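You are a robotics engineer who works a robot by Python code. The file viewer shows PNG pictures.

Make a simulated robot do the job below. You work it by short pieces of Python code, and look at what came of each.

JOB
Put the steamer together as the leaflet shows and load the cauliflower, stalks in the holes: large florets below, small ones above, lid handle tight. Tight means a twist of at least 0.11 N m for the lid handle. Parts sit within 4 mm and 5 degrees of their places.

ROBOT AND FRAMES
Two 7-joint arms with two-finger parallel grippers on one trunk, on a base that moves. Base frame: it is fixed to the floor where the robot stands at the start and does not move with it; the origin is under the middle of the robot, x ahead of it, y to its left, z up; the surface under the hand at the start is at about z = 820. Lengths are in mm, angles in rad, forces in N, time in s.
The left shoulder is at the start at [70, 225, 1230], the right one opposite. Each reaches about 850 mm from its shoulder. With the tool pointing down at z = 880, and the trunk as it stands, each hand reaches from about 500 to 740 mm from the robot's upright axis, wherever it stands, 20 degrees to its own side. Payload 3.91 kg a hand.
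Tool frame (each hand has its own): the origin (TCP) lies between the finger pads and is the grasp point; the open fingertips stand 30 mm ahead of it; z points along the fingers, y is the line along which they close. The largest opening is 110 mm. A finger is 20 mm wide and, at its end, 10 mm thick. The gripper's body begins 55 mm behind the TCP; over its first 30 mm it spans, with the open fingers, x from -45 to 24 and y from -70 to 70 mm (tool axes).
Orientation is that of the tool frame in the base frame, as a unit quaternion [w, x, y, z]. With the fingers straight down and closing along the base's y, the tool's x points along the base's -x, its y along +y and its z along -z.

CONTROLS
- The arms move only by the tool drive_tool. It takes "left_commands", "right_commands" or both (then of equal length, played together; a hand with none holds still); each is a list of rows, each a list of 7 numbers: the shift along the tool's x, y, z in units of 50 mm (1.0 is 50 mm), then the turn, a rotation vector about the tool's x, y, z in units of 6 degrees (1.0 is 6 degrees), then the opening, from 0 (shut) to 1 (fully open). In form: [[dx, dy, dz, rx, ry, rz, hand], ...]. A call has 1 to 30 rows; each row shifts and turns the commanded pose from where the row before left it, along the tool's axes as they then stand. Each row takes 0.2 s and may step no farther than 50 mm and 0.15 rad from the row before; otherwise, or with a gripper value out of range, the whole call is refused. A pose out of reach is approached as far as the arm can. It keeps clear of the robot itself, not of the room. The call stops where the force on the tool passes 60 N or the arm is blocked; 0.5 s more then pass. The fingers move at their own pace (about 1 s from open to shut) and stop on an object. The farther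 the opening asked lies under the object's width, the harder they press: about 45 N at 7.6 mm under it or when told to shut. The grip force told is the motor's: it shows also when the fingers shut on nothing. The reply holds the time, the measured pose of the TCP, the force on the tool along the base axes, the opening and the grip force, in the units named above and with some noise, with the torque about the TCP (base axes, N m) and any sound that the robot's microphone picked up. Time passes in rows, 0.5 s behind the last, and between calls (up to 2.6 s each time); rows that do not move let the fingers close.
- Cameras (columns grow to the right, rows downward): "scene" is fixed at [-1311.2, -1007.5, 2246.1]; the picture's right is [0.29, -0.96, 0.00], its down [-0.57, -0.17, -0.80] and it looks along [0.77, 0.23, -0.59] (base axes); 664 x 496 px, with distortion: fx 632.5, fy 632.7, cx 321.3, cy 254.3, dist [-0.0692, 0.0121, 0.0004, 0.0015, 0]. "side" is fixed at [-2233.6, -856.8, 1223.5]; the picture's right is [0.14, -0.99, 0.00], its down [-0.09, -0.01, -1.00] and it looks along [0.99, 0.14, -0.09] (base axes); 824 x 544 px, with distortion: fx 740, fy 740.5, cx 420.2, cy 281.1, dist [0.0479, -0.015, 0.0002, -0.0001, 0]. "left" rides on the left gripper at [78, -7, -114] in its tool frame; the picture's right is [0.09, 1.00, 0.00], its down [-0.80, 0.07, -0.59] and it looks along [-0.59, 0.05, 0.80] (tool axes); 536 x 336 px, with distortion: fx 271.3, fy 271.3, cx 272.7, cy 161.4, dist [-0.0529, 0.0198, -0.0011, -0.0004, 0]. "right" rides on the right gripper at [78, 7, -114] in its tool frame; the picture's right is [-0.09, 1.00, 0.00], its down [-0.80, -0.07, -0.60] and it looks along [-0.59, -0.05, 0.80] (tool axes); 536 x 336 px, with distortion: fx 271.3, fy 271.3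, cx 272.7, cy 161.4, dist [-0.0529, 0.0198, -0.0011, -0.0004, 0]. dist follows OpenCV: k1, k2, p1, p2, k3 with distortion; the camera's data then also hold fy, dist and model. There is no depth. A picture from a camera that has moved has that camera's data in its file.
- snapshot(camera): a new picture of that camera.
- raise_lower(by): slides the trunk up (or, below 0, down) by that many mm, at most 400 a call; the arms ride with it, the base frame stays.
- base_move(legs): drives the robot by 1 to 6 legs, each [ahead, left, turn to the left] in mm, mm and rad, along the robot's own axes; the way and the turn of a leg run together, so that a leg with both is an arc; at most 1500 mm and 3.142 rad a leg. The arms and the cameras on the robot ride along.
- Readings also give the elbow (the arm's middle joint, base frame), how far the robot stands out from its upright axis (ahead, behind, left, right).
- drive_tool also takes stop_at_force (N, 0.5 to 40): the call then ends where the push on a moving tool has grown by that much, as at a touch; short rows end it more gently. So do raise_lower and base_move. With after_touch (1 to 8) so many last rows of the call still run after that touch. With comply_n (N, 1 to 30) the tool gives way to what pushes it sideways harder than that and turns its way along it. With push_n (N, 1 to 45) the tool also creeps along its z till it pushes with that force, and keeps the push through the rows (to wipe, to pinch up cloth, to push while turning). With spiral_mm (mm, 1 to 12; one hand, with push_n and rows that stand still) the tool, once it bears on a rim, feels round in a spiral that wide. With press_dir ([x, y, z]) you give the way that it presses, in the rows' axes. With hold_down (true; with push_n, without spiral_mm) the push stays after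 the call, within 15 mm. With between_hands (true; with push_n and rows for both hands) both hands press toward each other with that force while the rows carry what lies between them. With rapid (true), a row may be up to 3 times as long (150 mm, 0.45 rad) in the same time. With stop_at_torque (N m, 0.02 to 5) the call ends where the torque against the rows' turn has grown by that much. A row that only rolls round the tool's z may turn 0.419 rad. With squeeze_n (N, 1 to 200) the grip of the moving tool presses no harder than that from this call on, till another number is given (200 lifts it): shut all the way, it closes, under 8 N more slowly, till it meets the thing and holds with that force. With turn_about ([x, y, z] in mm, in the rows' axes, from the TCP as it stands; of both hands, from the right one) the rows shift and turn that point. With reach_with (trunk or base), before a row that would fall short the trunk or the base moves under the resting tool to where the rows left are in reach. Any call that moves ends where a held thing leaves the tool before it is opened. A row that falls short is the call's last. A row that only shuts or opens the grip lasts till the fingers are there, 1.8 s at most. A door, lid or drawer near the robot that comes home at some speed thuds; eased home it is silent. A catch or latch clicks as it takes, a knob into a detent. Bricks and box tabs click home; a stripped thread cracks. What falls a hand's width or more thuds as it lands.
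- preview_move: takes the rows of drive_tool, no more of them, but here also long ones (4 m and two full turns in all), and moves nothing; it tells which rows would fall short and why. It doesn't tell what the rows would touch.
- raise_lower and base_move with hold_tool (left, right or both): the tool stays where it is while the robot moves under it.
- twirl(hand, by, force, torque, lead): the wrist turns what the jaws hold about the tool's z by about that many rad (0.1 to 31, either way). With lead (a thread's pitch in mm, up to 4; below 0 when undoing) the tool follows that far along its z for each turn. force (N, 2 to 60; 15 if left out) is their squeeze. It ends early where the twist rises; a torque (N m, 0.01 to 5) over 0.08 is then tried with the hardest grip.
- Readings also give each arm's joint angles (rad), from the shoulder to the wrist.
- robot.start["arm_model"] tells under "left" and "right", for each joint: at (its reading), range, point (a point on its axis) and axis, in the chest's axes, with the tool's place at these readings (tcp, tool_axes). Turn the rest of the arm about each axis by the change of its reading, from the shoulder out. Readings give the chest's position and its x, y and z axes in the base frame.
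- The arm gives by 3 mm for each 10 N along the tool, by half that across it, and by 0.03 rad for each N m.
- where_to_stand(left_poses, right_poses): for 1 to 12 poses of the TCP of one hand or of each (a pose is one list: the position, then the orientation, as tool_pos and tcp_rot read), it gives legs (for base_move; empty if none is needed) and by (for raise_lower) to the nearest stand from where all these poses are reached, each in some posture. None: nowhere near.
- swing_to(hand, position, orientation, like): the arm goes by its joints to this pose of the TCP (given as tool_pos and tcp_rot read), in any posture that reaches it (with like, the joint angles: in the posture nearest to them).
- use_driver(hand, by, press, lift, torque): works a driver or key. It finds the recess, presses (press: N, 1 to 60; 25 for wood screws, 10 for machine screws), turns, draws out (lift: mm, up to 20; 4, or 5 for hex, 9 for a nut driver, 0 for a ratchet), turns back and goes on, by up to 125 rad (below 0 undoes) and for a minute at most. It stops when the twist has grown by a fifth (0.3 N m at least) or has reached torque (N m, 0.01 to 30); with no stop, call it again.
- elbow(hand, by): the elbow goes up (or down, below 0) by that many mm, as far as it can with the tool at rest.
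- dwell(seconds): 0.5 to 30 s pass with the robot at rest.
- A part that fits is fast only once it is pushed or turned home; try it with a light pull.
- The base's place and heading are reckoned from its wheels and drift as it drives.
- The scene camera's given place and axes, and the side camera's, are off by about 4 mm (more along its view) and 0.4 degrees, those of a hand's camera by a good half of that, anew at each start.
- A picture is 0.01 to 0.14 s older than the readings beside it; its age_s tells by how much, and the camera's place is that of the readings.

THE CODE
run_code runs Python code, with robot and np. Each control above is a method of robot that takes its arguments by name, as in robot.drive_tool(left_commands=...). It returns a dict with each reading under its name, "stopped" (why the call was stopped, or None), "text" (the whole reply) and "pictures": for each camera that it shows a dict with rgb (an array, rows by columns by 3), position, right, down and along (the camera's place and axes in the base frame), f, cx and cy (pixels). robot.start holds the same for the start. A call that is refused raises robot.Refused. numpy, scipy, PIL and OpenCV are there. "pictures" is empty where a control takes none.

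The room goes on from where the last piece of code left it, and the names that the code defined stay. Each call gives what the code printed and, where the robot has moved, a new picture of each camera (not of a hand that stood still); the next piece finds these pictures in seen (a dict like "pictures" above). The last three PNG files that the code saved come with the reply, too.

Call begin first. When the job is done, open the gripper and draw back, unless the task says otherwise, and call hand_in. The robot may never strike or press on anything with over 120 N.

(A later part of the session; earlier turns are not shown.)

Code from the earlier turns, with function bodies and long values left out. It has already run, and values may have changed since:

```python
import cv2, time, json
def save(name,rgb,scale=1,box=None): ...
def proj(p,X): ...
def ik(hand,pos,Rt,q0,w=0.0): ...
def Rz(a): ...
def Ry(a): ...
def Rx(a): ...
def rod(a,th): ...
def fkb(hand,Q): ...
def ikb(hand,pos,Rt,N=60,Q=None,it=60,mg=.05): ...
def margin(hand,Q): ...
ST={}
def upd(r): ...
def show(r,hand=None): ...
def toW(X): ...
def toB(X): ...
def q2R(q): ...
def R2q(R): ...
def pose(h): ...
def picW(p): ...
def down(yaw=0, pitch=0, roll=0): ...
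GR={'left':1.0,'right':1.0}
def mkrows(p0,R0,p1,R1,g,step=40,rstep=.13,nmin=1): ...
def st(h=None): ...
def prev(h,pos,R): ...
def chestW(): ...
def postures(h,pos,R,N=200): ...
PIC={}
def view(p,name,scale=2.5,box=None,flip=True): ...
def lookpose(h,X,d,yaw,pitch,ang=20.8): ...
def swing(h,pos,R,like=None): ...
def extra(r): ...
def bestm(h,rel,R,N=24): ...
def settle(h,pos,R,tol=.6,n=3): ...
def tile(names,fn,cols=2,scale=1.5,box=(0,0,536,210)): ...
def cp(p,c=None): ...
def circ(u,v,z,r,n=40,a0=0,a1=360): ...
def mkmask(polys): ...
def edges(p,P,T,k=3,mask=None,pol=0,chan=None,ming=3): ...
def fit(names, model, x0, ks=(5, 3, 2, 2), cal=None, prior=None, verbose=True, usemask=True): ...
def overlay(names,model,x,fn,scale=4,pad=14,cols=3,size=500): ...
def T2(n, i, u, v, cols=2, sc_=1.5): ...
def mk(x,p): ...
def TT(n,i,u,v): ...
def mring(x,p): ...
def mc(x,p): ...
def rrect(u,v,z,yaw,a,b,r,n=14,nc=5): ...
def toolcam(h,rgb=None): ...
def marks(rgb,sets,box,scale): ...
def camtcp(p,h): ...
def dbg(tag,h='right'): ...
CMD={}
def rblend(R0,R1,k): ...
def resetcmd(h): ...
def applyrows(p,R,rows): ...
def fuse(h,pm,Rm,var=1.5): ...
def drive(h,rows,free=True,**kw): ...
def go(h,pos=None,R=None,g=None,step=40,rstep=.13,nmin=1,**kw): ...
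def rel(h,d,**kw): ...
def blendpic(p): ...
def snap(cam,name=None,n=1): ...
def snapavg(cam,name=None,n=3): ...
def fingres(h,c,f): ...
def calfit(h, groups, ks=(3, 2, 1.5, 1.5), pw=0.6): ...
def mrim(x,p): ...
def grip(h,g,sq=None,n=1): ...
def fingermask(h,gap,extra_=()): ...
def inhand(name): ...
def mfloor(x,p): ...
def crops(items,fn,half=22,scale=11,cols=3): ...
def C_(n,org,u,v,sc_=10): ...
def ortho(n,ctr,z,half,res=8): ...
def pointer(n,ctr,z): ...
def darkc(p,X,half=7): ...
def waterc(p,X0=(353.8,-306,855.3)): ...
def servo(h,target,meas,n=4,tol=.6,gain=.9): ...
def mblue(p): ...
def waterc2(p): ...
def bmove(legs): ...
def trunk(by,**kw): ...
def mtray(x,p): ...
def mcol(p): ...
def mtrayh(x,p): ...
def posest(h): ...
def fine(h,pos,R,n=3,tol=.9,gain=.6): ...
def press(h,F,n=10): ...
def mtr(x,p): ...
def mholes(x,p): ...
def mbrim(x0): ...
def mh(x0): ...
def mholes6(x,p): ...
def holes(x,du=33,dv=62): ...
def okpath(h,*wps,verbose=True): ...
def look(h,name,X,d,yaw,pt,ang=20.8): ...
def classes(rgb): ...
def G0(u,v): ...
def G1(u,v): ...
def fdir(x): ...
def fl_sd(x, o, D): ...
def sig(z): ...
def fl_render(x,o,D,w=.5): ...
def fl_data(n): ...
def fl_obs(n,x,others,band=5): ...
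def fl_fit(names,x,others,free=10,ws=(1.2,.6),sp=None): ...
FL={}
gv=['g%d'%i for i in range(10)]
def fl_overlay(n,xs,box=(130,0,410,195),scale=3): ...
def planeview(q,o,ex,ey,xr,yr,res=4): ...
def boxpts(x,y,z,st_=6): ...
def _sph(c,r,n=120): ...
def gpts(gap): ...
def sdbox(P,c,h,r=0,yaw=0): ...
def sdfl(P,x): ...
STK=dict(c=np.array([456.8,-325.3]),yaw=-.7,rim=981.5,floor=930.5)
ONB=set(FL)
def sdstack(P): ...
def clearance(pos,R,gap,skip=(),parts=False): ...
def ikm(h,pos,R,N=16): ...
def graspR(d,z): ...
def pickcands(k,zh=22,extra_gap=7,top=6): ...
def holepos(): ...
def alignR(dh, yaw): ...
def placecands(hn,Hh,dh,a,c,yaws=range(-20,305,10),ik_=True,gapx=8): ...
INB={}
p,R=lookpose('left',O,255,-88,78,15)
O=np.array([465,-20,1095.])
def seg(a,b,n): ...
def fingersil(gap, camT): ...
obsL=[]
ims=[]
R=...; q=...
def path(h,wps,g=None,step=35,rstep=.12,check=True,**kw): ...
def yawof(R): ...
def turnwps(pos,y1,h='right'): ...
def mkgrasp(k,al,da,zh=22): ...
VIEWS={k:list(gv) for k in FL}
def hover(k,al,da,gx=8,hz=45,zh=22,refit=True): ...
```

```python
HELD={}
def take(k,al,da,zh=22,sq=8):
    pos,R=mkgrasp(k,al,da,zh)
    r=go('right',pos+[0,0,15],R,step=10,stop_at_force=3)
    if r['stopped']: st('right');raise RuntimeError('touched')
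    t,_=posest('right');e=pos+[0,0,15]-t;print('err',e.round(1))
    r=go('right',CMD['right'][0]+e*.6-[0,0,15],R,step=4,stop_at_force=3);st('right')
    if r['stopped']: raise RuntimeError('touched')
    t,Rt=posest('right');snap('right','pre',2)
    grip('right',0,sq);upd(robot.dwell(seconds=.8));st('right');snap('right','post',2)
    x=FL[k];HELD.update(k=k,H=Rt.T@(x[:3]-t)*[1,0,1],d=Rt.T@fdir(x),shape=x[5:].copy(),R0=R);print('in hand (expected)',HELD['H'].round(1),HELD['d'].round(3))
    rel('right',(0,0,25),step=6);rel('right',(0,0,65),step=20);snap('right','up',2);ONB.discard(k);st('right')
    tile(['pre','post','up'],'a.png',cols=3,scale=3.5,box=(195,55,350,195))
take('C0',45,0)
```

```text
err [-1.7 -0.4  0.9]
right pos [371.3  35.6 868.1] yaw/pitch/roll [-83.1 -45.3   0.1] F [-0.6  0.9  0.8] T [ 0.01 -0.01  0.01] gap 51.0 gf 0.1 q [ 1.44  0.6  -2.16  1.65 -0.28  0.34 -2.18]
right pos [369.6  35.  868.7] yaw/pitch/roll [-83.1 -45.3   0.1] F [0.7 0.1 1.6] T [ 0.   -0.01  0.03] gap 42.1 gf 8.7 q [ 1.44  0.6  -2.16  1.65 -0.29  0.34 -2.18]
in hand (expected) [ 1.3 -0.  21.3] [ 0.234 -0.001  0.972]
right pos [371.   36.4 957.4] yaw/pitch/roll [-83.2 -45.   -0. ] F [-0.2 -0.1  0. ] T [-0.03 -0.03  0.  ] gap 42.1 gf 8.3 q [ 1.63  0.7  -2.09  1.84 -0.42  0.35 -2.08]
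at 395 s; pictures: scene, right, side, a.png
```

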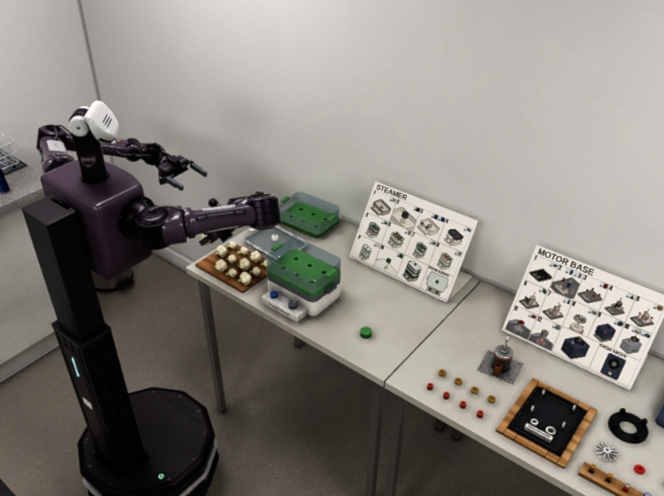

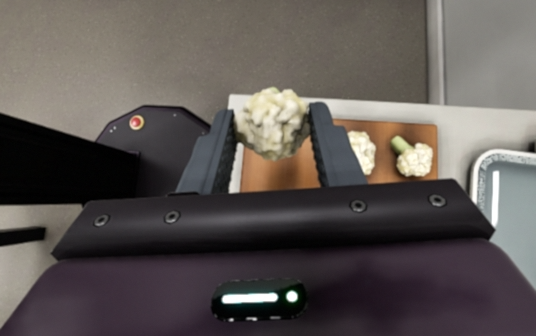

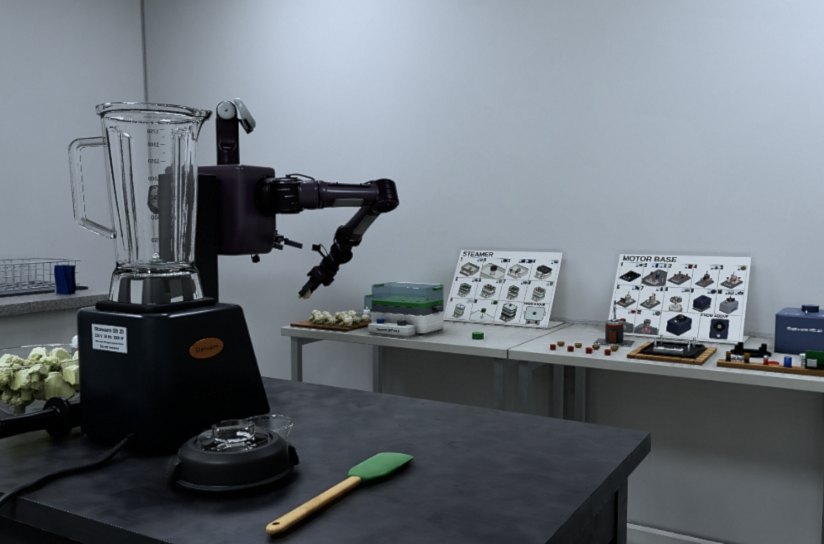

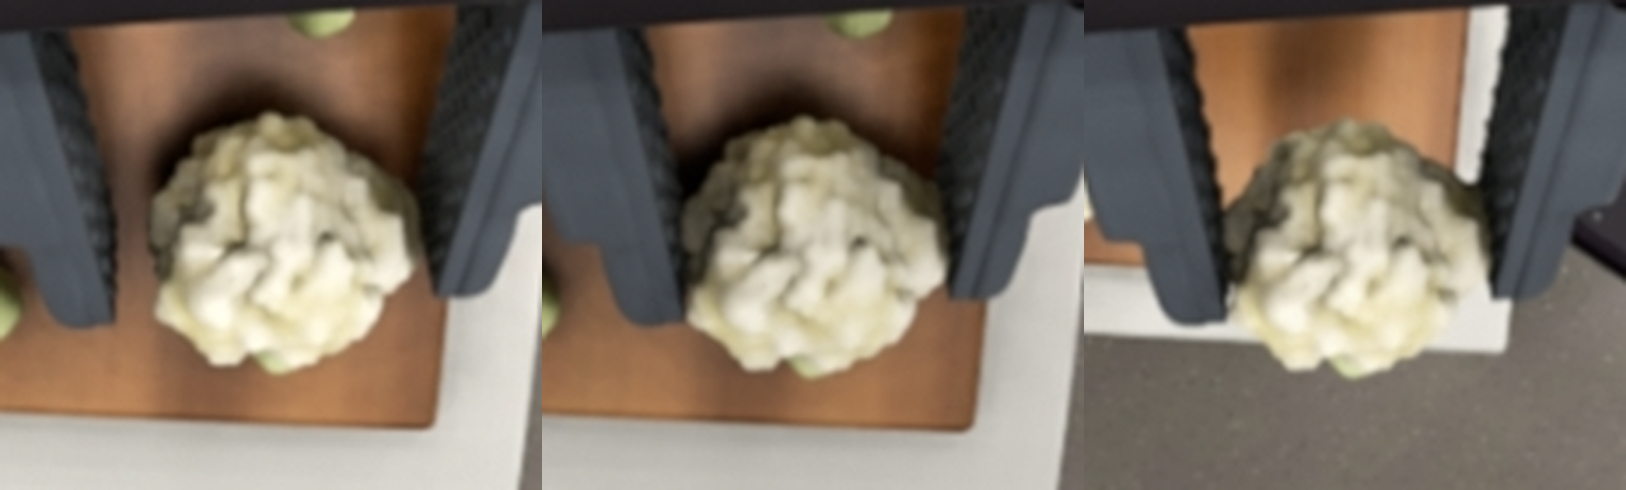

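```python
O=np.array([470,-20,1095.])
def observe():
    H,d=HELD['H'],HELD['d'];names=[]
    hi=np.array([440,-30,1060.])
    R=alignR(d,90);wps=[(hi,down(min(yawof(CMD['right'][1]),280))),(hi,down(185)),(O-R@H,R)]
    for i,yw in enumerate((90,0)):
        R=alignR(d,yw)
        path('right',wps if i==0 else[(O-R@H,R)],step=30,rstep=.11)
        tr=posest('right');n='ob_%s_%d'%(HELD['k'],yw);q=snap('left',n,4);q['rtool']=tr;q['rgap']=ST['right_finger_gap'];names.append(n)
    snap('right','obr',2);return names
on=observe();st('right')
ims=[]
for n in on:
    q=PIC[n];t,R=q['rtool'];X=np.array([HELD['H'],HELD['H']+HELD['d']*32])@R.T+t
    ims.append(marks(q['rgb'],[(proj(cp(q),X)+[1.9,.7],(255,0,0))],(250,25,330,105),10))
    rg,gb,I=classes(q['rgb']);print(n,gb[45:75:3,275:300:2].round(2))
save('a.png',np.hstack(ims))
```

```text
right pos [ 466.2  -18.9 1115.5] yaw/pitch/roll [-0.2 13.4 -0. ] F [-0.2  0.2 -0.6] T [-0.02  0.01 -0.02] gap 42.1 gf 7.7 q [ 2.05  0.36 -1.89  1.65 -1.32  0.21  2.84]
ob_C0_90 [[ 0.    0.    0.    0.    0.02  0.17  0.26  0.24  0.24  0.14  0.02  0.   -0.  ]
 [ 0.    0.    0.    0.    0.03  0.2   0.26  0.25  0.23  0.11  0.02  0.    0.  ]
 [ 0.    0.    0.    0.01  0.05  0.23  0.27  0.26  0.23  0.09  0.01  0.    0.  ]
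 [ 0.01  0.01  0.01  0.02  0.11  0.31  0.36  0.34  0.28  0.09  0.01  0.    0.  ]
 [ 0.12  0.14  0.13  0.11  0.13  0.18  0.26  0.26  0.26  0.18  0.07  0.04  0.02]
 [ 0.14  0.14  0.16  0.17  0.19  0.18  0.13  0.12  0.17  0.19  0.14  0.13  0.15]
 [ 0.15  0.16  0.19  0.2   0.2   0.2   0.13  0.11  0.11  0.13  0.15  0.17  0.19]
 [ 0.16  0.15  0.13  0.09  0.1   0.14  0.13  0.09  0.06  0.09  0.15  0.17  0.17]
 [ 0.13  0.13  0.1   0.07  0.09  0.13  0.13  0.08  0.06  0.08  0.13  0.14  0.13]
 [ 0.08  0.1   0.1   0.08  0.08  0.09  0.08  0.08  0.08  0.07  0.07  0.08  0.11]]
ob_C0_0 [[ 0.    0.    0.    0.    0.    0.01  0.1   0.24  0.24  0.23  0.17  0.04  0.  ]
 [ 0.    0.    0.    0.    0.    0.02  0.13  0.26  0.26  0.23  0.14  0.03  0.  ]
 [ 0.    0.    0.    0.    0.    0.02  0.17  0.26  0.26  0.24  0.12  0.02  0.  ]
 [ 0.    0.    0.    0.    0.01  0.03  0.23  0.29  0.28  0.25  0.11  0.02  0.  ]
 [ 0.01  0.01  0.01  0.03  0.06  0.13  0.29  0.35  0.35  0.3   0.18  0.05  0.02]
 [ 0.09  0.13  0.18  0.17  0.14  0.12  0.16  0.26  0.27  0.26  0.21  0.14  0.17]
 [ 0.16  0.19  0.2   0.2   0.17  0.15  0.19  0.15  0.16  0.2   0.19  0.16  0.13]
 [ 0.18  0.21  0.16  0.13  0.15  0.15  0.15  0.17  0.22  0.17  0.17  0.2   0.19]
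 [ 0.18  0.19  0.15  0.12  0.05 -0.   -0.01  0.01  0.03  0.1   0.15  0.16  0.19]
 [ 0.1   0.16  0.16  0.11  0.01 -0.03 -0.04 -0.03 -0.02 -0.01  0.    0.04  0.13]]
at 408 s; pictures: scene, right, side, a.png
```

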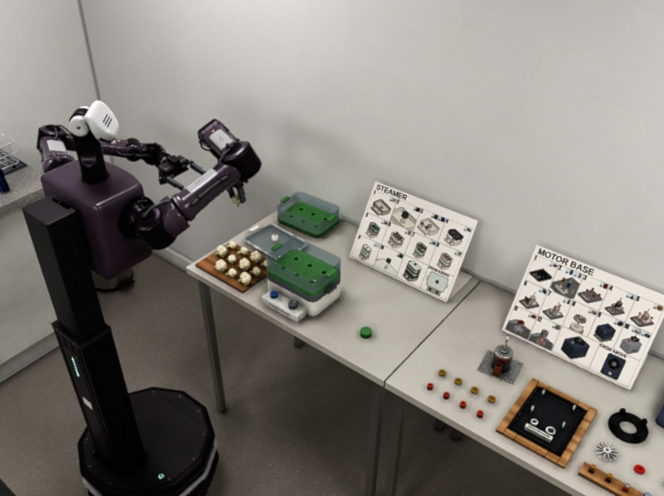

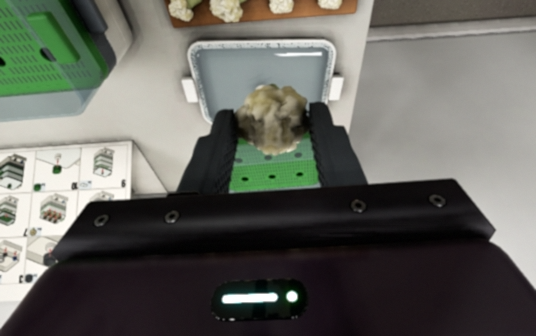

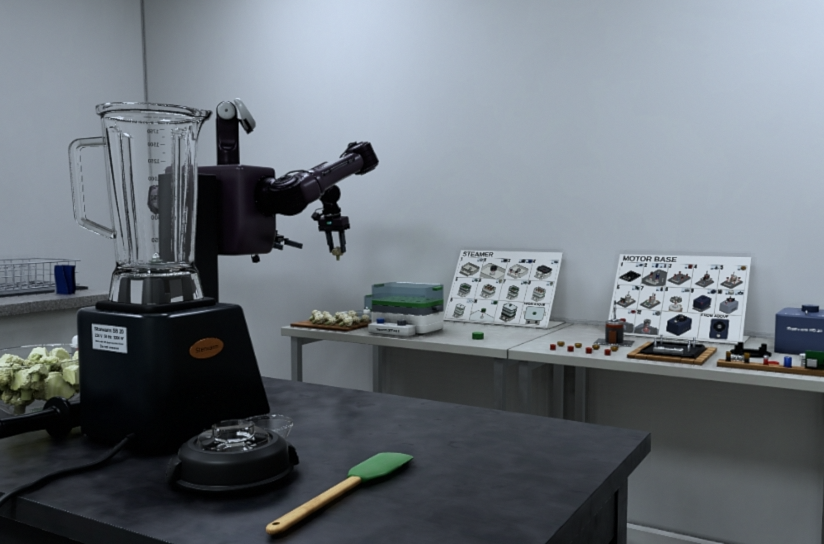

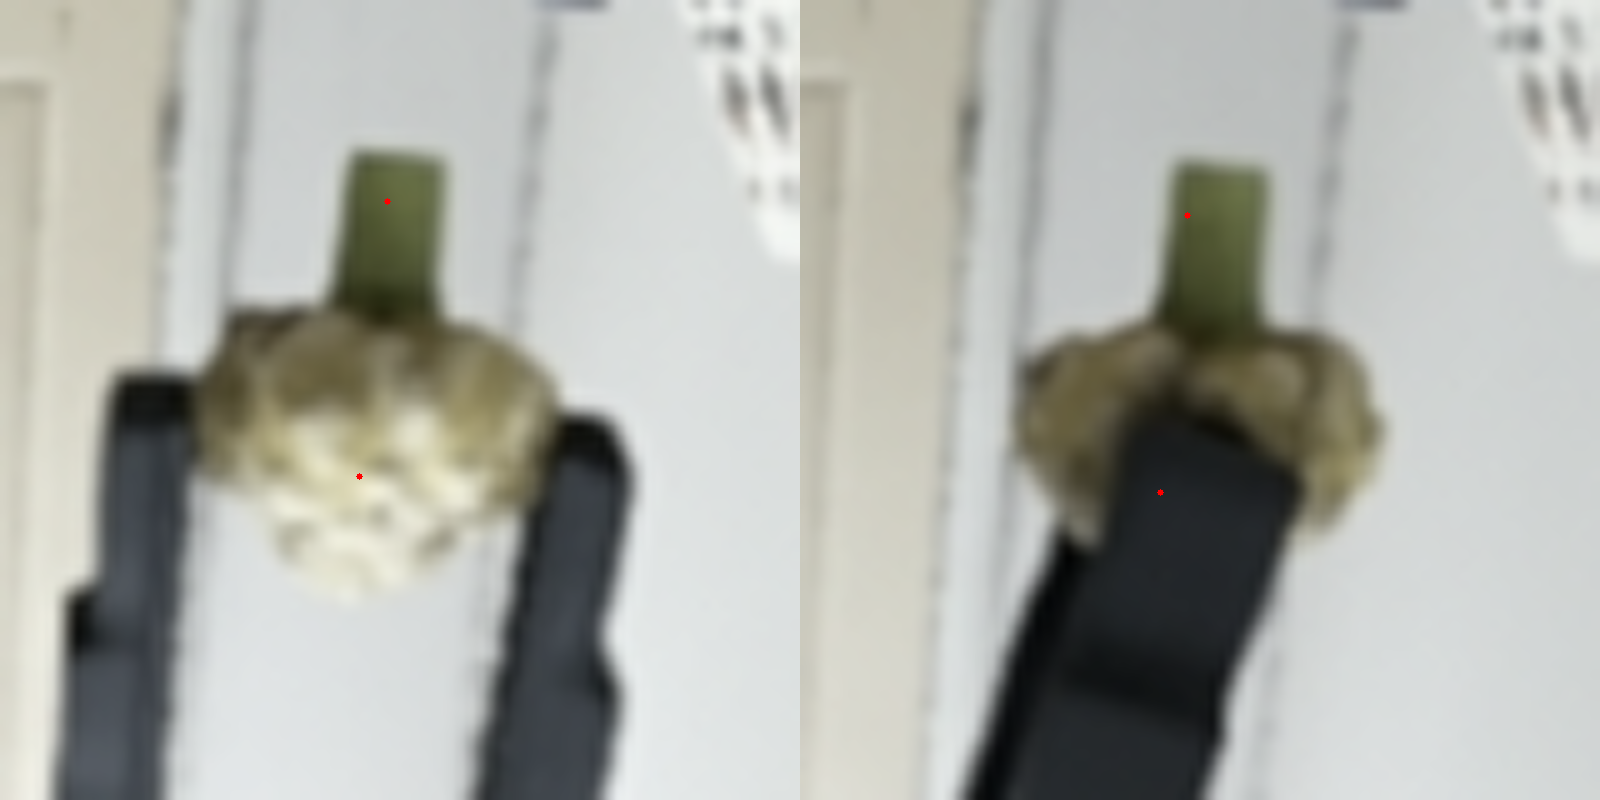

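```python
def totool(n):
    q=cp(PIC[n]);t,R=q['rtool'];q['position']=R.T@(q['position']-t)
    for k in('right','down','along'): q[k]=R.T@q[k]
    q['cam']=None;q['mask']=np.ones((336,536),np.uint8);PIC[n+'_t']=q;return n+'_t'
def ddir(a,b):
    a,b=np.radians([a,b]);return np.array([np.sin(a)*np.cos(b),np.sin(b),np.cos(a)*np.cos(b)])
def mstalk(x,p):
    # x: tip(3), lean toward +x, lean toward +y, r, shifts (2 per view)
    i=p['vi'];sh=p['right']*x[6+2*i]+p['down']*x[7+2*i];cam=p['position'];g=p['rgap'];out=[]
    def add(a,b,n,**o):
        P,T=seg(a,b,n);out.append((P+sh,T,o))
    T=x[:3];d=ddir(x[3],x[4]);v=T-cam;v/=np.linalg.norm(v);n_=np.cross(d,v);n_/=np.linalg.norm(n_)
    for s_ in(-1,1): add(T-d*2+s_*n_*(x[5]+.12),T-d*14+s_*n_*(x[5]+.84),8,chan=(0,0,1))
    e=d*x[5]*abs(d@v)*.8;add(T+e-n_*3,T+e+n_*3,4,chan=(0,0,1))
    def sil(y0,y1,hw):
        cs=np.array([(sx*hw,y) for sx in(-1,1) for y in(y0,y1)]);w=cs-cam[:2];m=w.mean(0);an=np.arctan2(m[0]*w[:,1]-m[1]*w[:,0],w@m);return cs[an.argmin()],cs[an.argmax()]
    if i==0:
        for s_ in(-1,1):
            for c in sil(s_*(g/2+.8),s_*(g/2+15),10): add([*c,-26],[*c,-2],5)
            xe=9.8*(-1 if (T-cam)[2]>0 else 1)*np.sign(cam[0])*-1
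            xe=9.8 if proj(p,[9.8,s_*(g/2+5),30])[0,1]<proj(p,[-9.8,s_*(g/2+5),30])[0,1] else -9.8
            add([xe,s_*(g/2+3),29.8],[xe,s_*(g/2+7),29.8],3)
    else:
        for c in sil(-g/2-14,g/2+14,10): add([*c,-26],[*c,-2],8)
    return out
def fitstalk(names,fn='a.png'):
    nt=[totool(n) for n in names]
    for i,n in enumerate(nt): PIC[n]['vi']=i
    d=HELD['d'];T=HELD['H']+d*(HELD['shape'][2]+3);x=np.array([*T,np.degrees(np.arctan2(d[0],d[2])),np.degrees(np.arcsin(d[1])),5.7,2.5,.9,2.5,.9])
    x=fit(nt,mstalk,x,ks=(4.5,4,3,2,1.5,1.5),prior=[30,30,30,60,60,2,6,6,6,6])
    print('tip',x[:3].round(1),'lean',x[3:5].round(1),'r',x[5].round(2),'shift',x[6:].round(1),' expected tip',(HELD['H']+d*HELD['shape'][2]).round(1),'lean',np.degrees(np.arcsin(d[0])).round(1))
    overlay(nt,mstalk,x,fn,size=600,pad=8)
    return x
xs_=fitstalk(on)
```

```text
rms [(46, 0.29), (36, 0.21)]
tip [ 7.   0.  58.9] lean [13.7 -0.2] r 5.45 shift [2.7 1.6 2.6 1. ]  expected tip [ 8.3 -0.  50.4] lean 13.5
at 408 s; pictures: a.png
```

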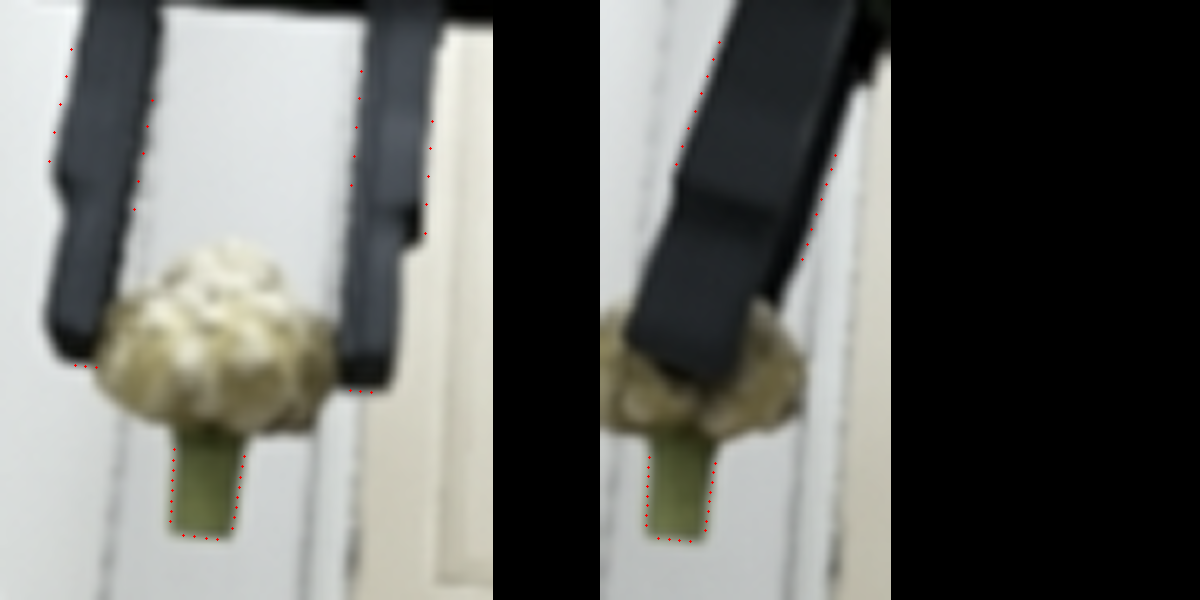

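```python
def drift(a,b):
    f=lambda n:cv2.GaussianBlur(cv2.cvtColor(PIC[n]['rgb'],cv2.COLOR_RGB2GRAY).astype(np.float32),(0,0),.7)
    A,B=f(a),f(b);hp_=lambda z:(z-cv2.GaussianBlur(z,(0,0),4))/(cv2.GaussianBlur(z,(0,0),4)+10)
    A,B=hp_(A),hp_(B);w=HELD.get('win',18);T=A[120-w:120+w,272-w:272+w];m=cv2.matchTemplate(B[120-w-14:120+w+14,272-w-14:272+w+14],T,cv2.TM_CCOEFF_NORMED)
    j,i=np.unravel_index(m.argmax(),m.shape);sp=lambda y0,y1,y2:.5*(y0-y2)/(y0-2*y1+y2)
    if 0<j<28 and 0<i<28: return np.array([i-14+sp(*m[j,i-1:i+2]),j-14+sp(*m[j-1:j+2,i])]).round(1),round(float(m.max()),2)
    return (i-14,j-14),round(float(m.max()),2)
print('post->up',drift('post','up'),'up->obr',drift('up','obr'))
snap('right','now',2);print('obr->now',drift('obr','now'))
HELD['T']=xs_[:3].copy();HELD['d']=ddir(*xs_[3:5]);HELD['H']=HELD['T']-HELD['d']*34
R=alignR(HELD['d'],0);hp_=holepos()['BM']
path('right',[(np.array([hp_[0],hp_[1],STK['rim']+25])-R@HELD['T'],R)],step=25);st('right')
p=snap('right','ov',2);print('obr->ov',drift('obr','ov'))
def heldpts(): return np.r_[_sph(HELD['H'],HELD['shape'][0]+3,40),_sph(HELD['T'],8,20)]
def holefit(n):
    p=PIC[n];p['mask']=fingermask('right',p['gap'],[heldpts()] if HELD.get('k') else [])
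    for x in INB.values(): cv2.fillConvexPoly(p['mask'],cv2.convexHull(proj(cp(p),_sph(x[:3],x[5]+4,60)).astype(np.int32)),0)
    return fit([n],lambda x,p:mholes([x[0],x[1],STK['floor'],STK['yaw'],33,62,7.8],p),STK['c'],ks=(5,3,1.5))
print(holefit('ov'))
```

```text
post->up (array([ 0.1, -0. ]), 0.99) up->obr (array([ 0.5, -3.8]), 0.8)
obr->now (array([-0.,  0.]), 1.0)
right pos [ 481.  -329.3 1063.7] yaw/pitch/roll [-0.1 13.4 -0.1] F [-0.1 -1.3 -0.1] T [-0.02  0.01 -0.01] gap 42.1 gf 8.3 q [ 2.12  1.03 -2.18  1.61 -1.22  0.14  2.12]
obr->ov (array([-0.2, -0.2]), 0.96)
rms [(60, 0.36)]
[ 456.17  -326.159]
at 411 s; pictures: scene, right, side
```

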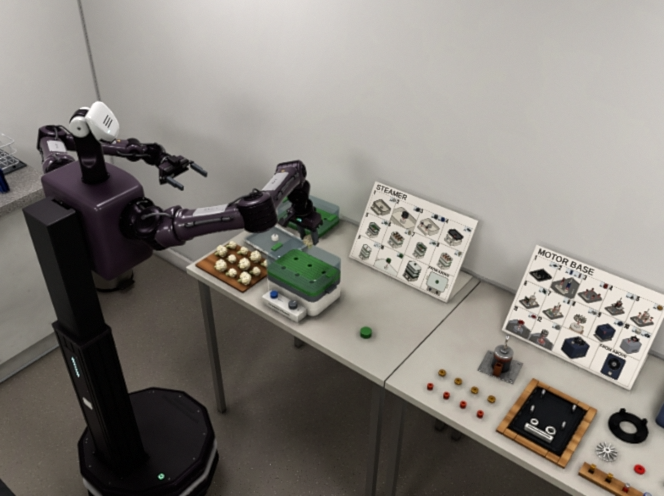

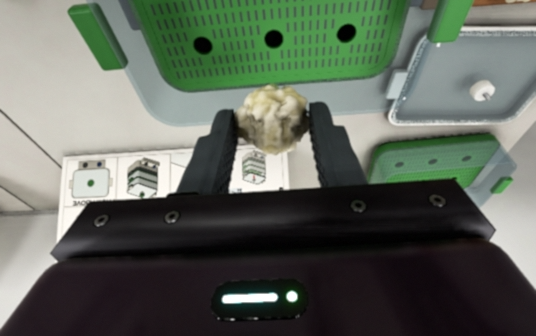

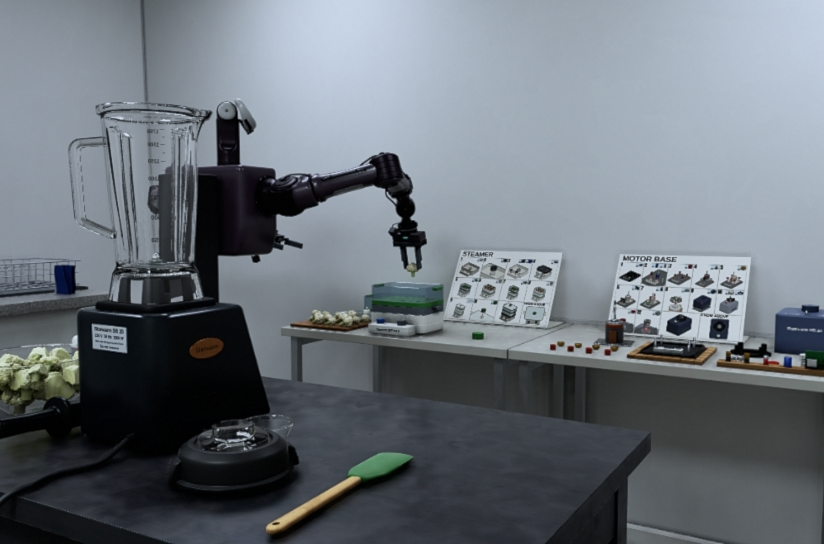

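```python
def tipat(hn,dz,yw):
    R=alignR(HELD['d'],yw);return holepos()[hn]+[0,0,dz]-R@HELD['T'],R
def aim(hn,yw=0,dz=6):
    pos,R=tipat(hn,dz,yw);print('clear at seat',clearance(pos-[0,0,dz+19],R,ST['right_finger_gap']+6))
    r=go('right',pos,R,step=12,stop_at_force=3)
    if r['stopped']: st('right');raise RuntimeError('touched')
    for i in range(4):
        p=snap('right','aim',2);c=holefit('aim');t,Rt=p['tool'];tip=t+Rt@HELD['T'];e=(holepos()[hn][:2]+c-STK['c'])-tip[:2]
        print(' basket',c.round(1),'tip',tip.round(1),'err',e.round(1),'drift',drift('obr','aim'))
        if np.linalg.norm(e)<1.0 or i==3: break
        rel('right',(*(e*.6),0))
    return tip
def insert(depth=24):
    t,Rt=posest('right');tip=t+Rt@HELD['T']
    r=rel('right',(0,0,STK['floor']-depth-tip[2]),step=1.2,stop_at_force=2);upd(robot.dwell(seconds=.5));st('right')
    p=snap('right','ins',2);t,Rt=p['tool'];tip=t+Rt@HELD['T'];print('tip depth',(STK['floor']-tip[2]).round(1),'drift',drift('obr','ins'))
    return STK['floor']-tip[2]
aim('BM');insert()
tile(['aim','ins'],'a.png',cols=2,scale=4,box=(175,35,370,195))
```

```text
clear at seat [(8.2, 'stack'), (45.4, 'stack')]
rms [(44, 0.49)]
 basket [ 456.  -326.2] tip [ 489.7 -324.9  936.4] err [-0.7 -1.7] drift (array([-0.3, -0.2]), 0.94)
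rms [(45, 0.42)]
 basket [ 455.4 -327.6] tip [ 489.2 -326.2  936.7] err [-0.8 -1.8] drift (array([-0.3, -0.2]), 0.95)
rms [(43, 0.43)]
 basket [ 455.2 -327.7] tip [ 488.1 -327.3  936.8] err [ 0.1 -0.8] drift (array([-0.3, -0.2]), 0.94)
  >> stopped in row 25 (right hand): the force on the tool changed by as much as was asked; the commanded pose now lies on the row's line, as far along as the tool got
right pos [ 481.8 -327.1  971.7] yaw/pitch/roll [-0.3 13.5  0.3] F [ 0.2 -0.7 -1.4] T [ 0.03  0.01 -0.05] gap 42.1 gf 8.4 q [ 1.89  1.02 -2.18  1.58 -1.02  0.04  2.11]
tip depth 18.4 drift (array([-0.3, -0.2]), 0.94)
at 421 s; pictures: scene, right, side, a.png
```

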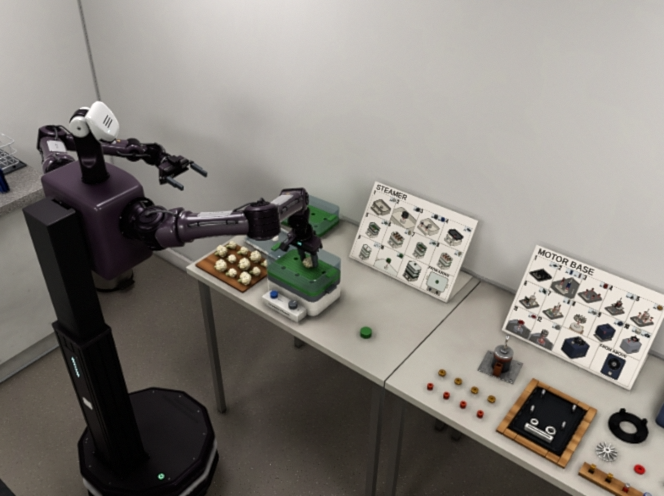

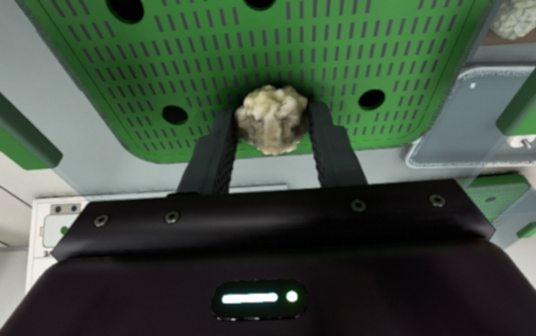

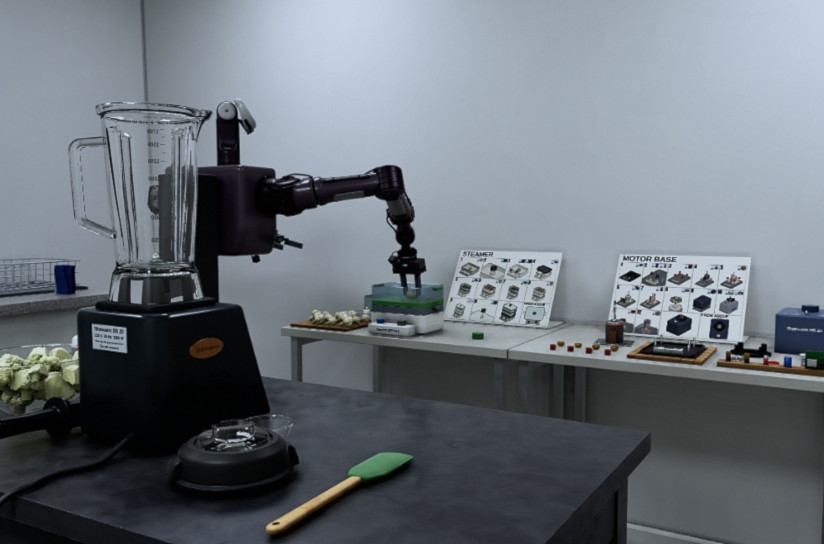

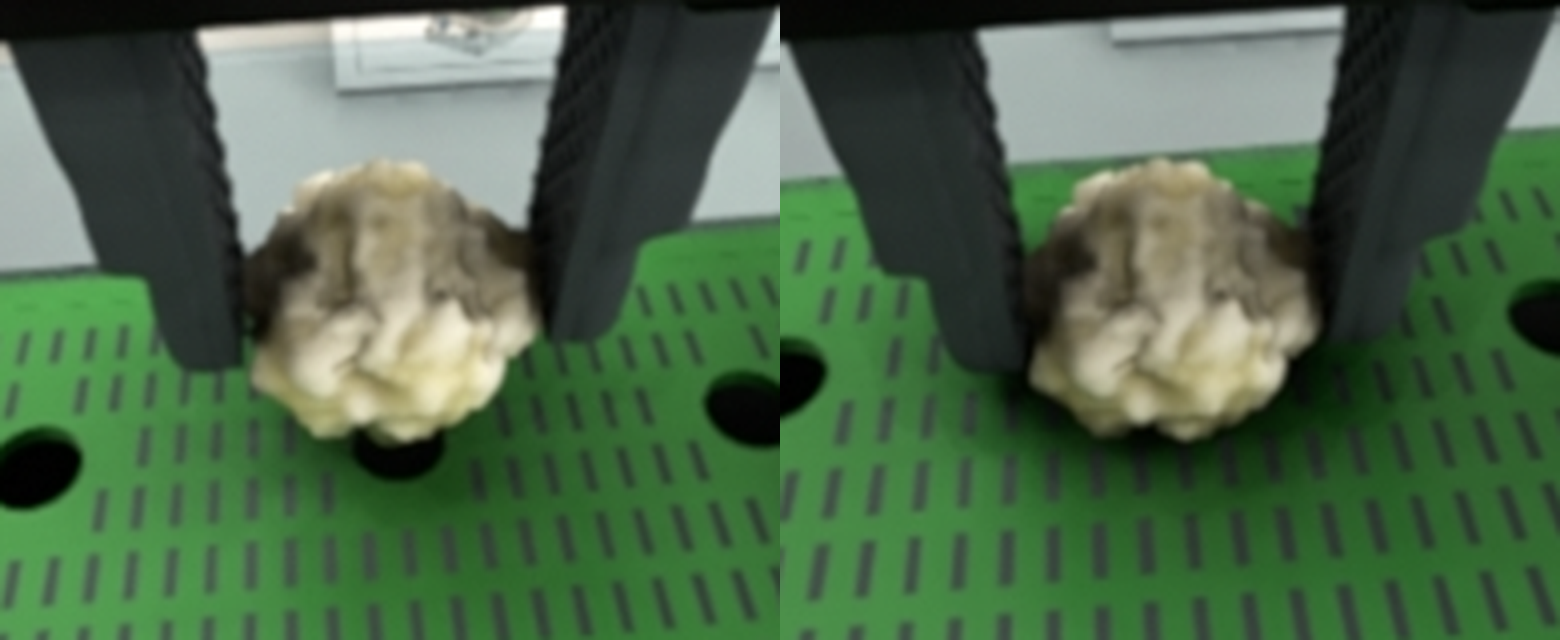

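```python
def release(hn,opn=7):
    k=HELD['k'];g=(ST['right_finger_gap']+opn)/110
    grip('right',g);upd(robot.dwell(seconds=.8));snap('right','rel',2);print('after release drift',drift('ins','rel'));st('right')
    a,c=HELD['shape'][:2];INB[k]=np.array([*(holepos()[hn]+[0,0,c-1.5]),0,90,a,c,c+17,5.7,.08]);HELD['k']=None
    rel('right',(0,0,20),step=5);snap('right','rel2',2);rel('right',(0,0,62),step=20);snap('right','rel3',2)
    tile(['ins','rel','rel2','rel3'],'a.png',cols=2,scale=3.5,box=(160,15,385,175))
release('BM')
```

```text
after release drift (array([0.1, 1.1]), 0.98)
right pos [ 481.3 -326.9  971.4] yaw/pitch/roll [-0.  13.4  0.2] F [-0.3 -0.5 -1.3] T [0.   0.   0.01] gap 54.2 gf 0.2 q [ 1.89  1.02 -2.18  1.58 -1.02  0.04  2.11]
at 426 s; pictures: scene, right, side, a.png
```

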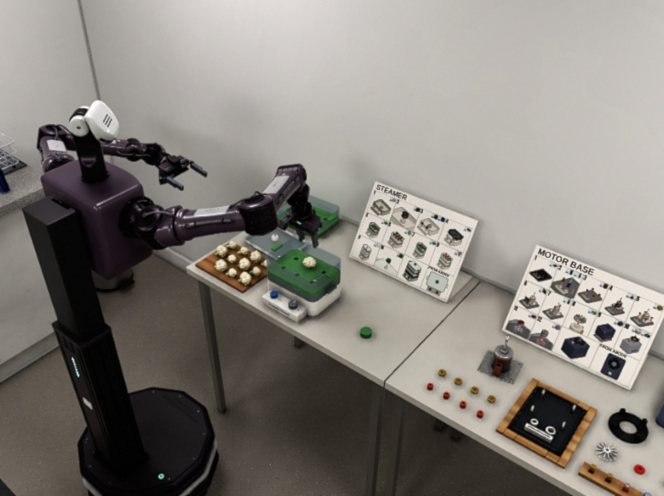

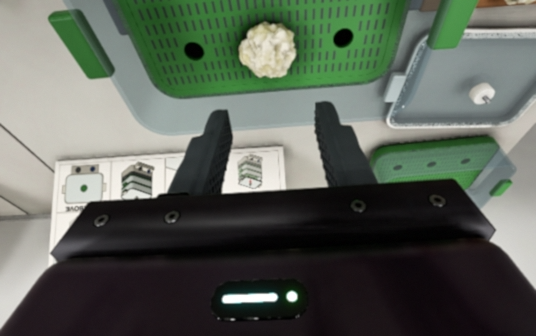

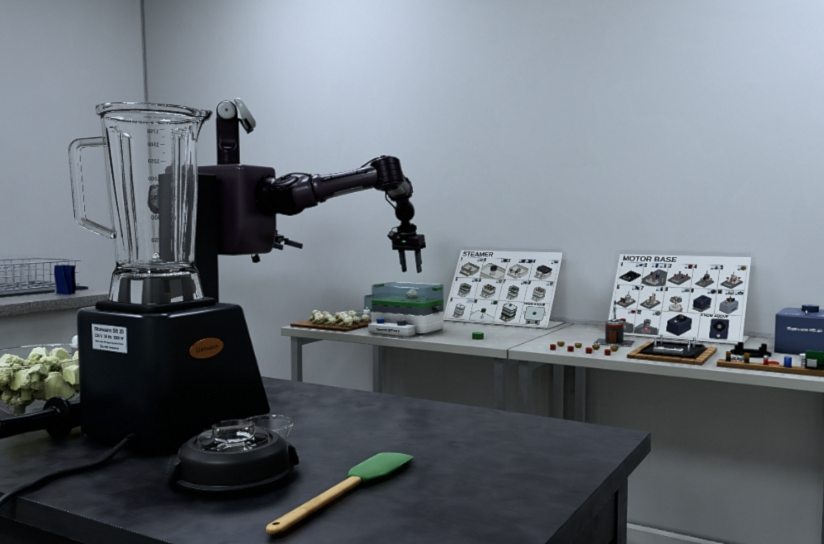

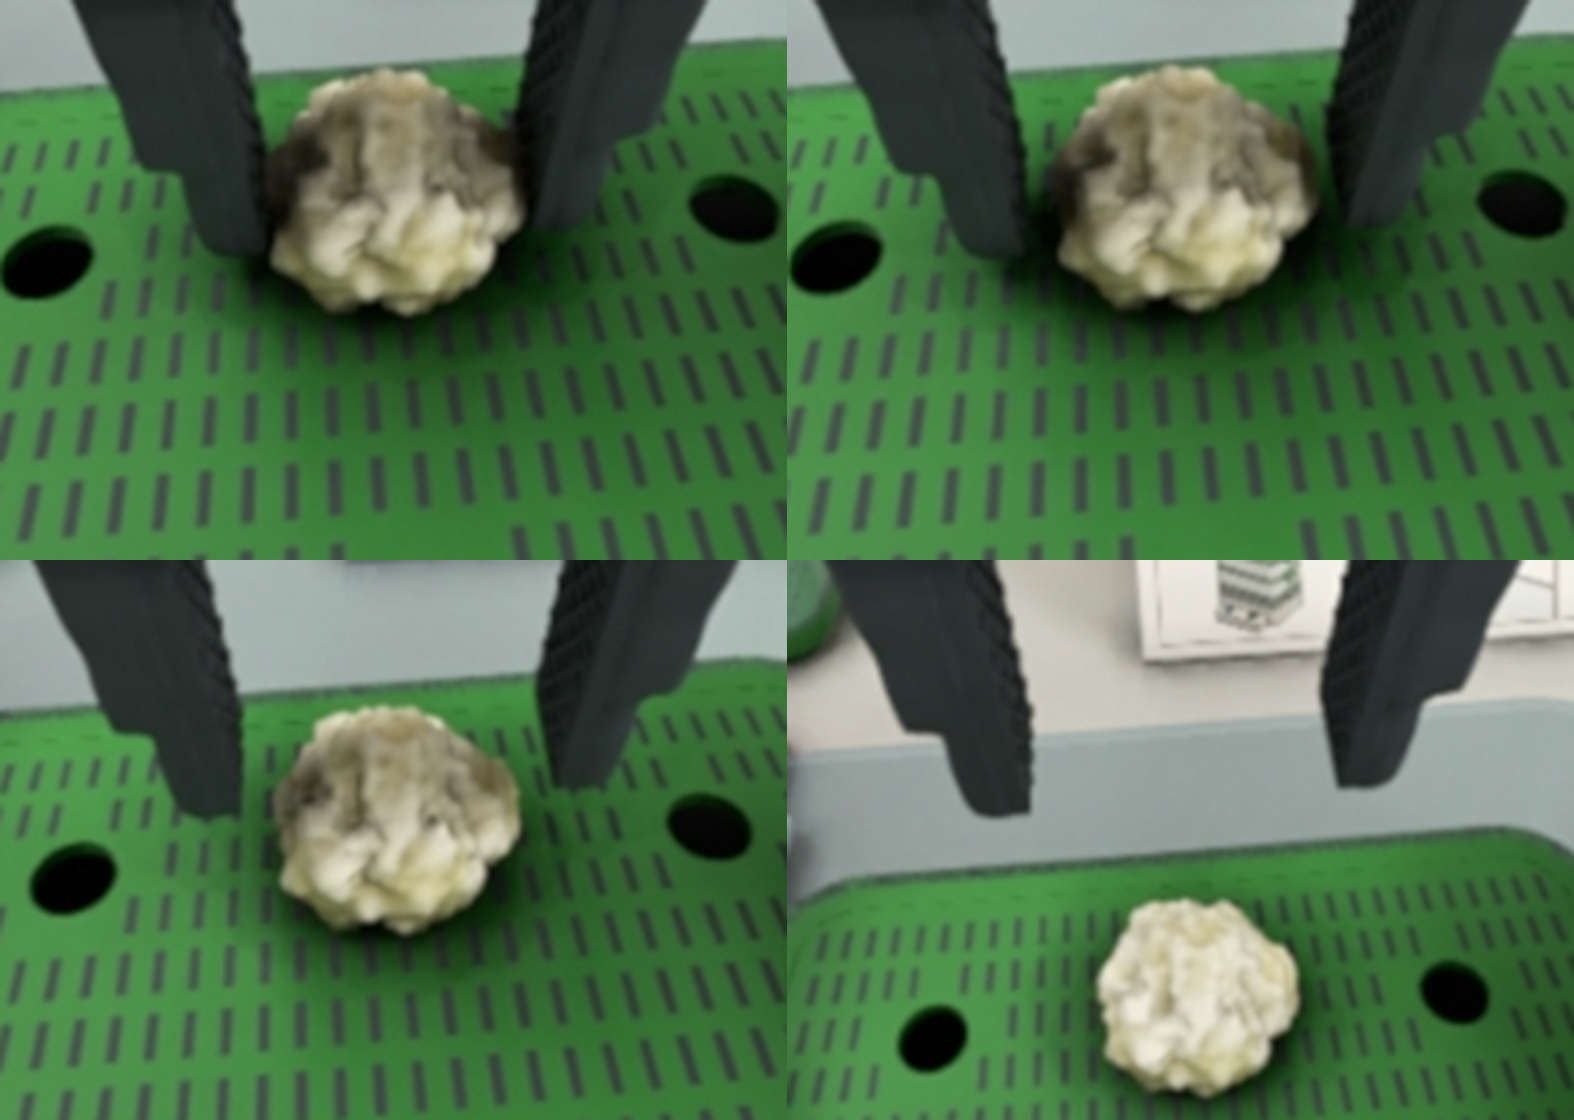

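```python
st('right')
def toboard():
    p=CMD['right'][0];path('right',[((max(p[0],440),p[1],max(p[2],STK['rim']+85)),down(0,5)),((450,-130,max(1060,STK['rim']+85)),down(60))])
def observe():
    H,d=HELD['H'],HELD['d'];names=[]
    hi=np.array([440,-30,1050.])
    path('right',[(hi,down(min(yawof(CMD['right'][1]),280)))],step=22,rstep=.09);snap('right','t1');print(' drift',drift('up','t1'))
    for i,yw in enumerate((90,0)):
        R=alignR(d,yw)
        path('right',[(hi,down(185)),(O-R@H,R)] if i==0 else[(O-R@H,R)],step=22,rstep=.115)
        tr=posest('right');n='ob_%s_%d'%(HELD['k'],yw);q=snap('left',n,4);q['rtool']=tr;q['rgap']=ST['right_finger_gap'];names.append(n)
        snap('right','obr',2);print(' drift',drift('up','obr'))
    x=fitstalk(names,'b.png');HELD['T']=x[:3].copy();HELD['d']=ddir(*x[3:5]);HELD['H']=HELD['T']-HELD['d']*(HELD['shape'][1]+17)
toboard();hover('C1',40,0,zh=20);take('C1',40,0,zh=20);observe()
```

```text
right pos [ 483.  -326.7 1053.2] yaw/pitch/roll [-0.1 13.7  0.4] F [-0.3 -0.5  0.2] T [ 0.03 -0.01  0.02] gap 49.0 gf 0.2 q [ 2.04  1.05 -2.13  1.61 -1.21  0.11  2.11]
clear [(1.9, 'B1'), (14.2, 'B2')] beta 17.4
C1 [369.2  -9.7 852.8 106.4  32.6  21.9  17.5  31.5   5.7   0.1] change [ 0.2  0.2 -0.2  0.5 -0. ]
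right pos [372.1 -21.2 912.8] yaw/pitch/roll [-74.  -39.9   0.1] F [-0.6 -0.1 -0.1] T [0.01 0.   0.01] gap 52.0 gf 0.1 q [ 1.64  0.7  -2.19  1.73 -0.5   0.48 -2.32]
err [0.8 0.2 0.6]
right pos [372.5 -21.8 868.7] yaw/pitch/roll [-73.6 -40.1  -0.1] F [-0.1 -0.7 -0.9] T [-0.04  0.04  0.04] gap 52.0 gf 0.0 q [ 1.54  0.64 -2.21  1.62 -0.44  0.48 -2.37]
right pos [372.7 -22.2 868.9] yaw/pitch/roll [-73.4 -40.1   0.1] F [-0.3 -0.8  0.5] T [0.04 0.02 0.01] gap 42.0 gf 8.0 q [ 1.54  0.64 -2.21  1.62 -0.44  0.48 -2.38]
in hand (expected) [ 0.1  0.  20.6] [0.298 0.002 0.955]
right pos [373.9 -21.6 959.2] yaw/pitch/roll [-73.4 -40.1   0.1] F [ 0.3 -0.5 -0.9] T [ 0.01 -0.01  0.02] gap 42.0 gf 8.6 q [ 1.73  0.74 -2.15  1.79 -0.57  0.51 -2.28]
 drift (array([0.3, 1.9]), 0.83)
 drift (array([1.3, 1.9]), 0.75)
 drift (array([0.5, 0.7]), 0.79)
rms [(46, 0.28), (24, 0.3)]
tip [16.1 -1.3 54.1] lean [15.6  1.2] r 5.68 shift [ 2.9 -0.4  3.4 -0.7]  expected tip [ 9.5  0.1 50.6] lean 17.3
at 459 s; pictures: scene, right, side, a.png, b.png
```

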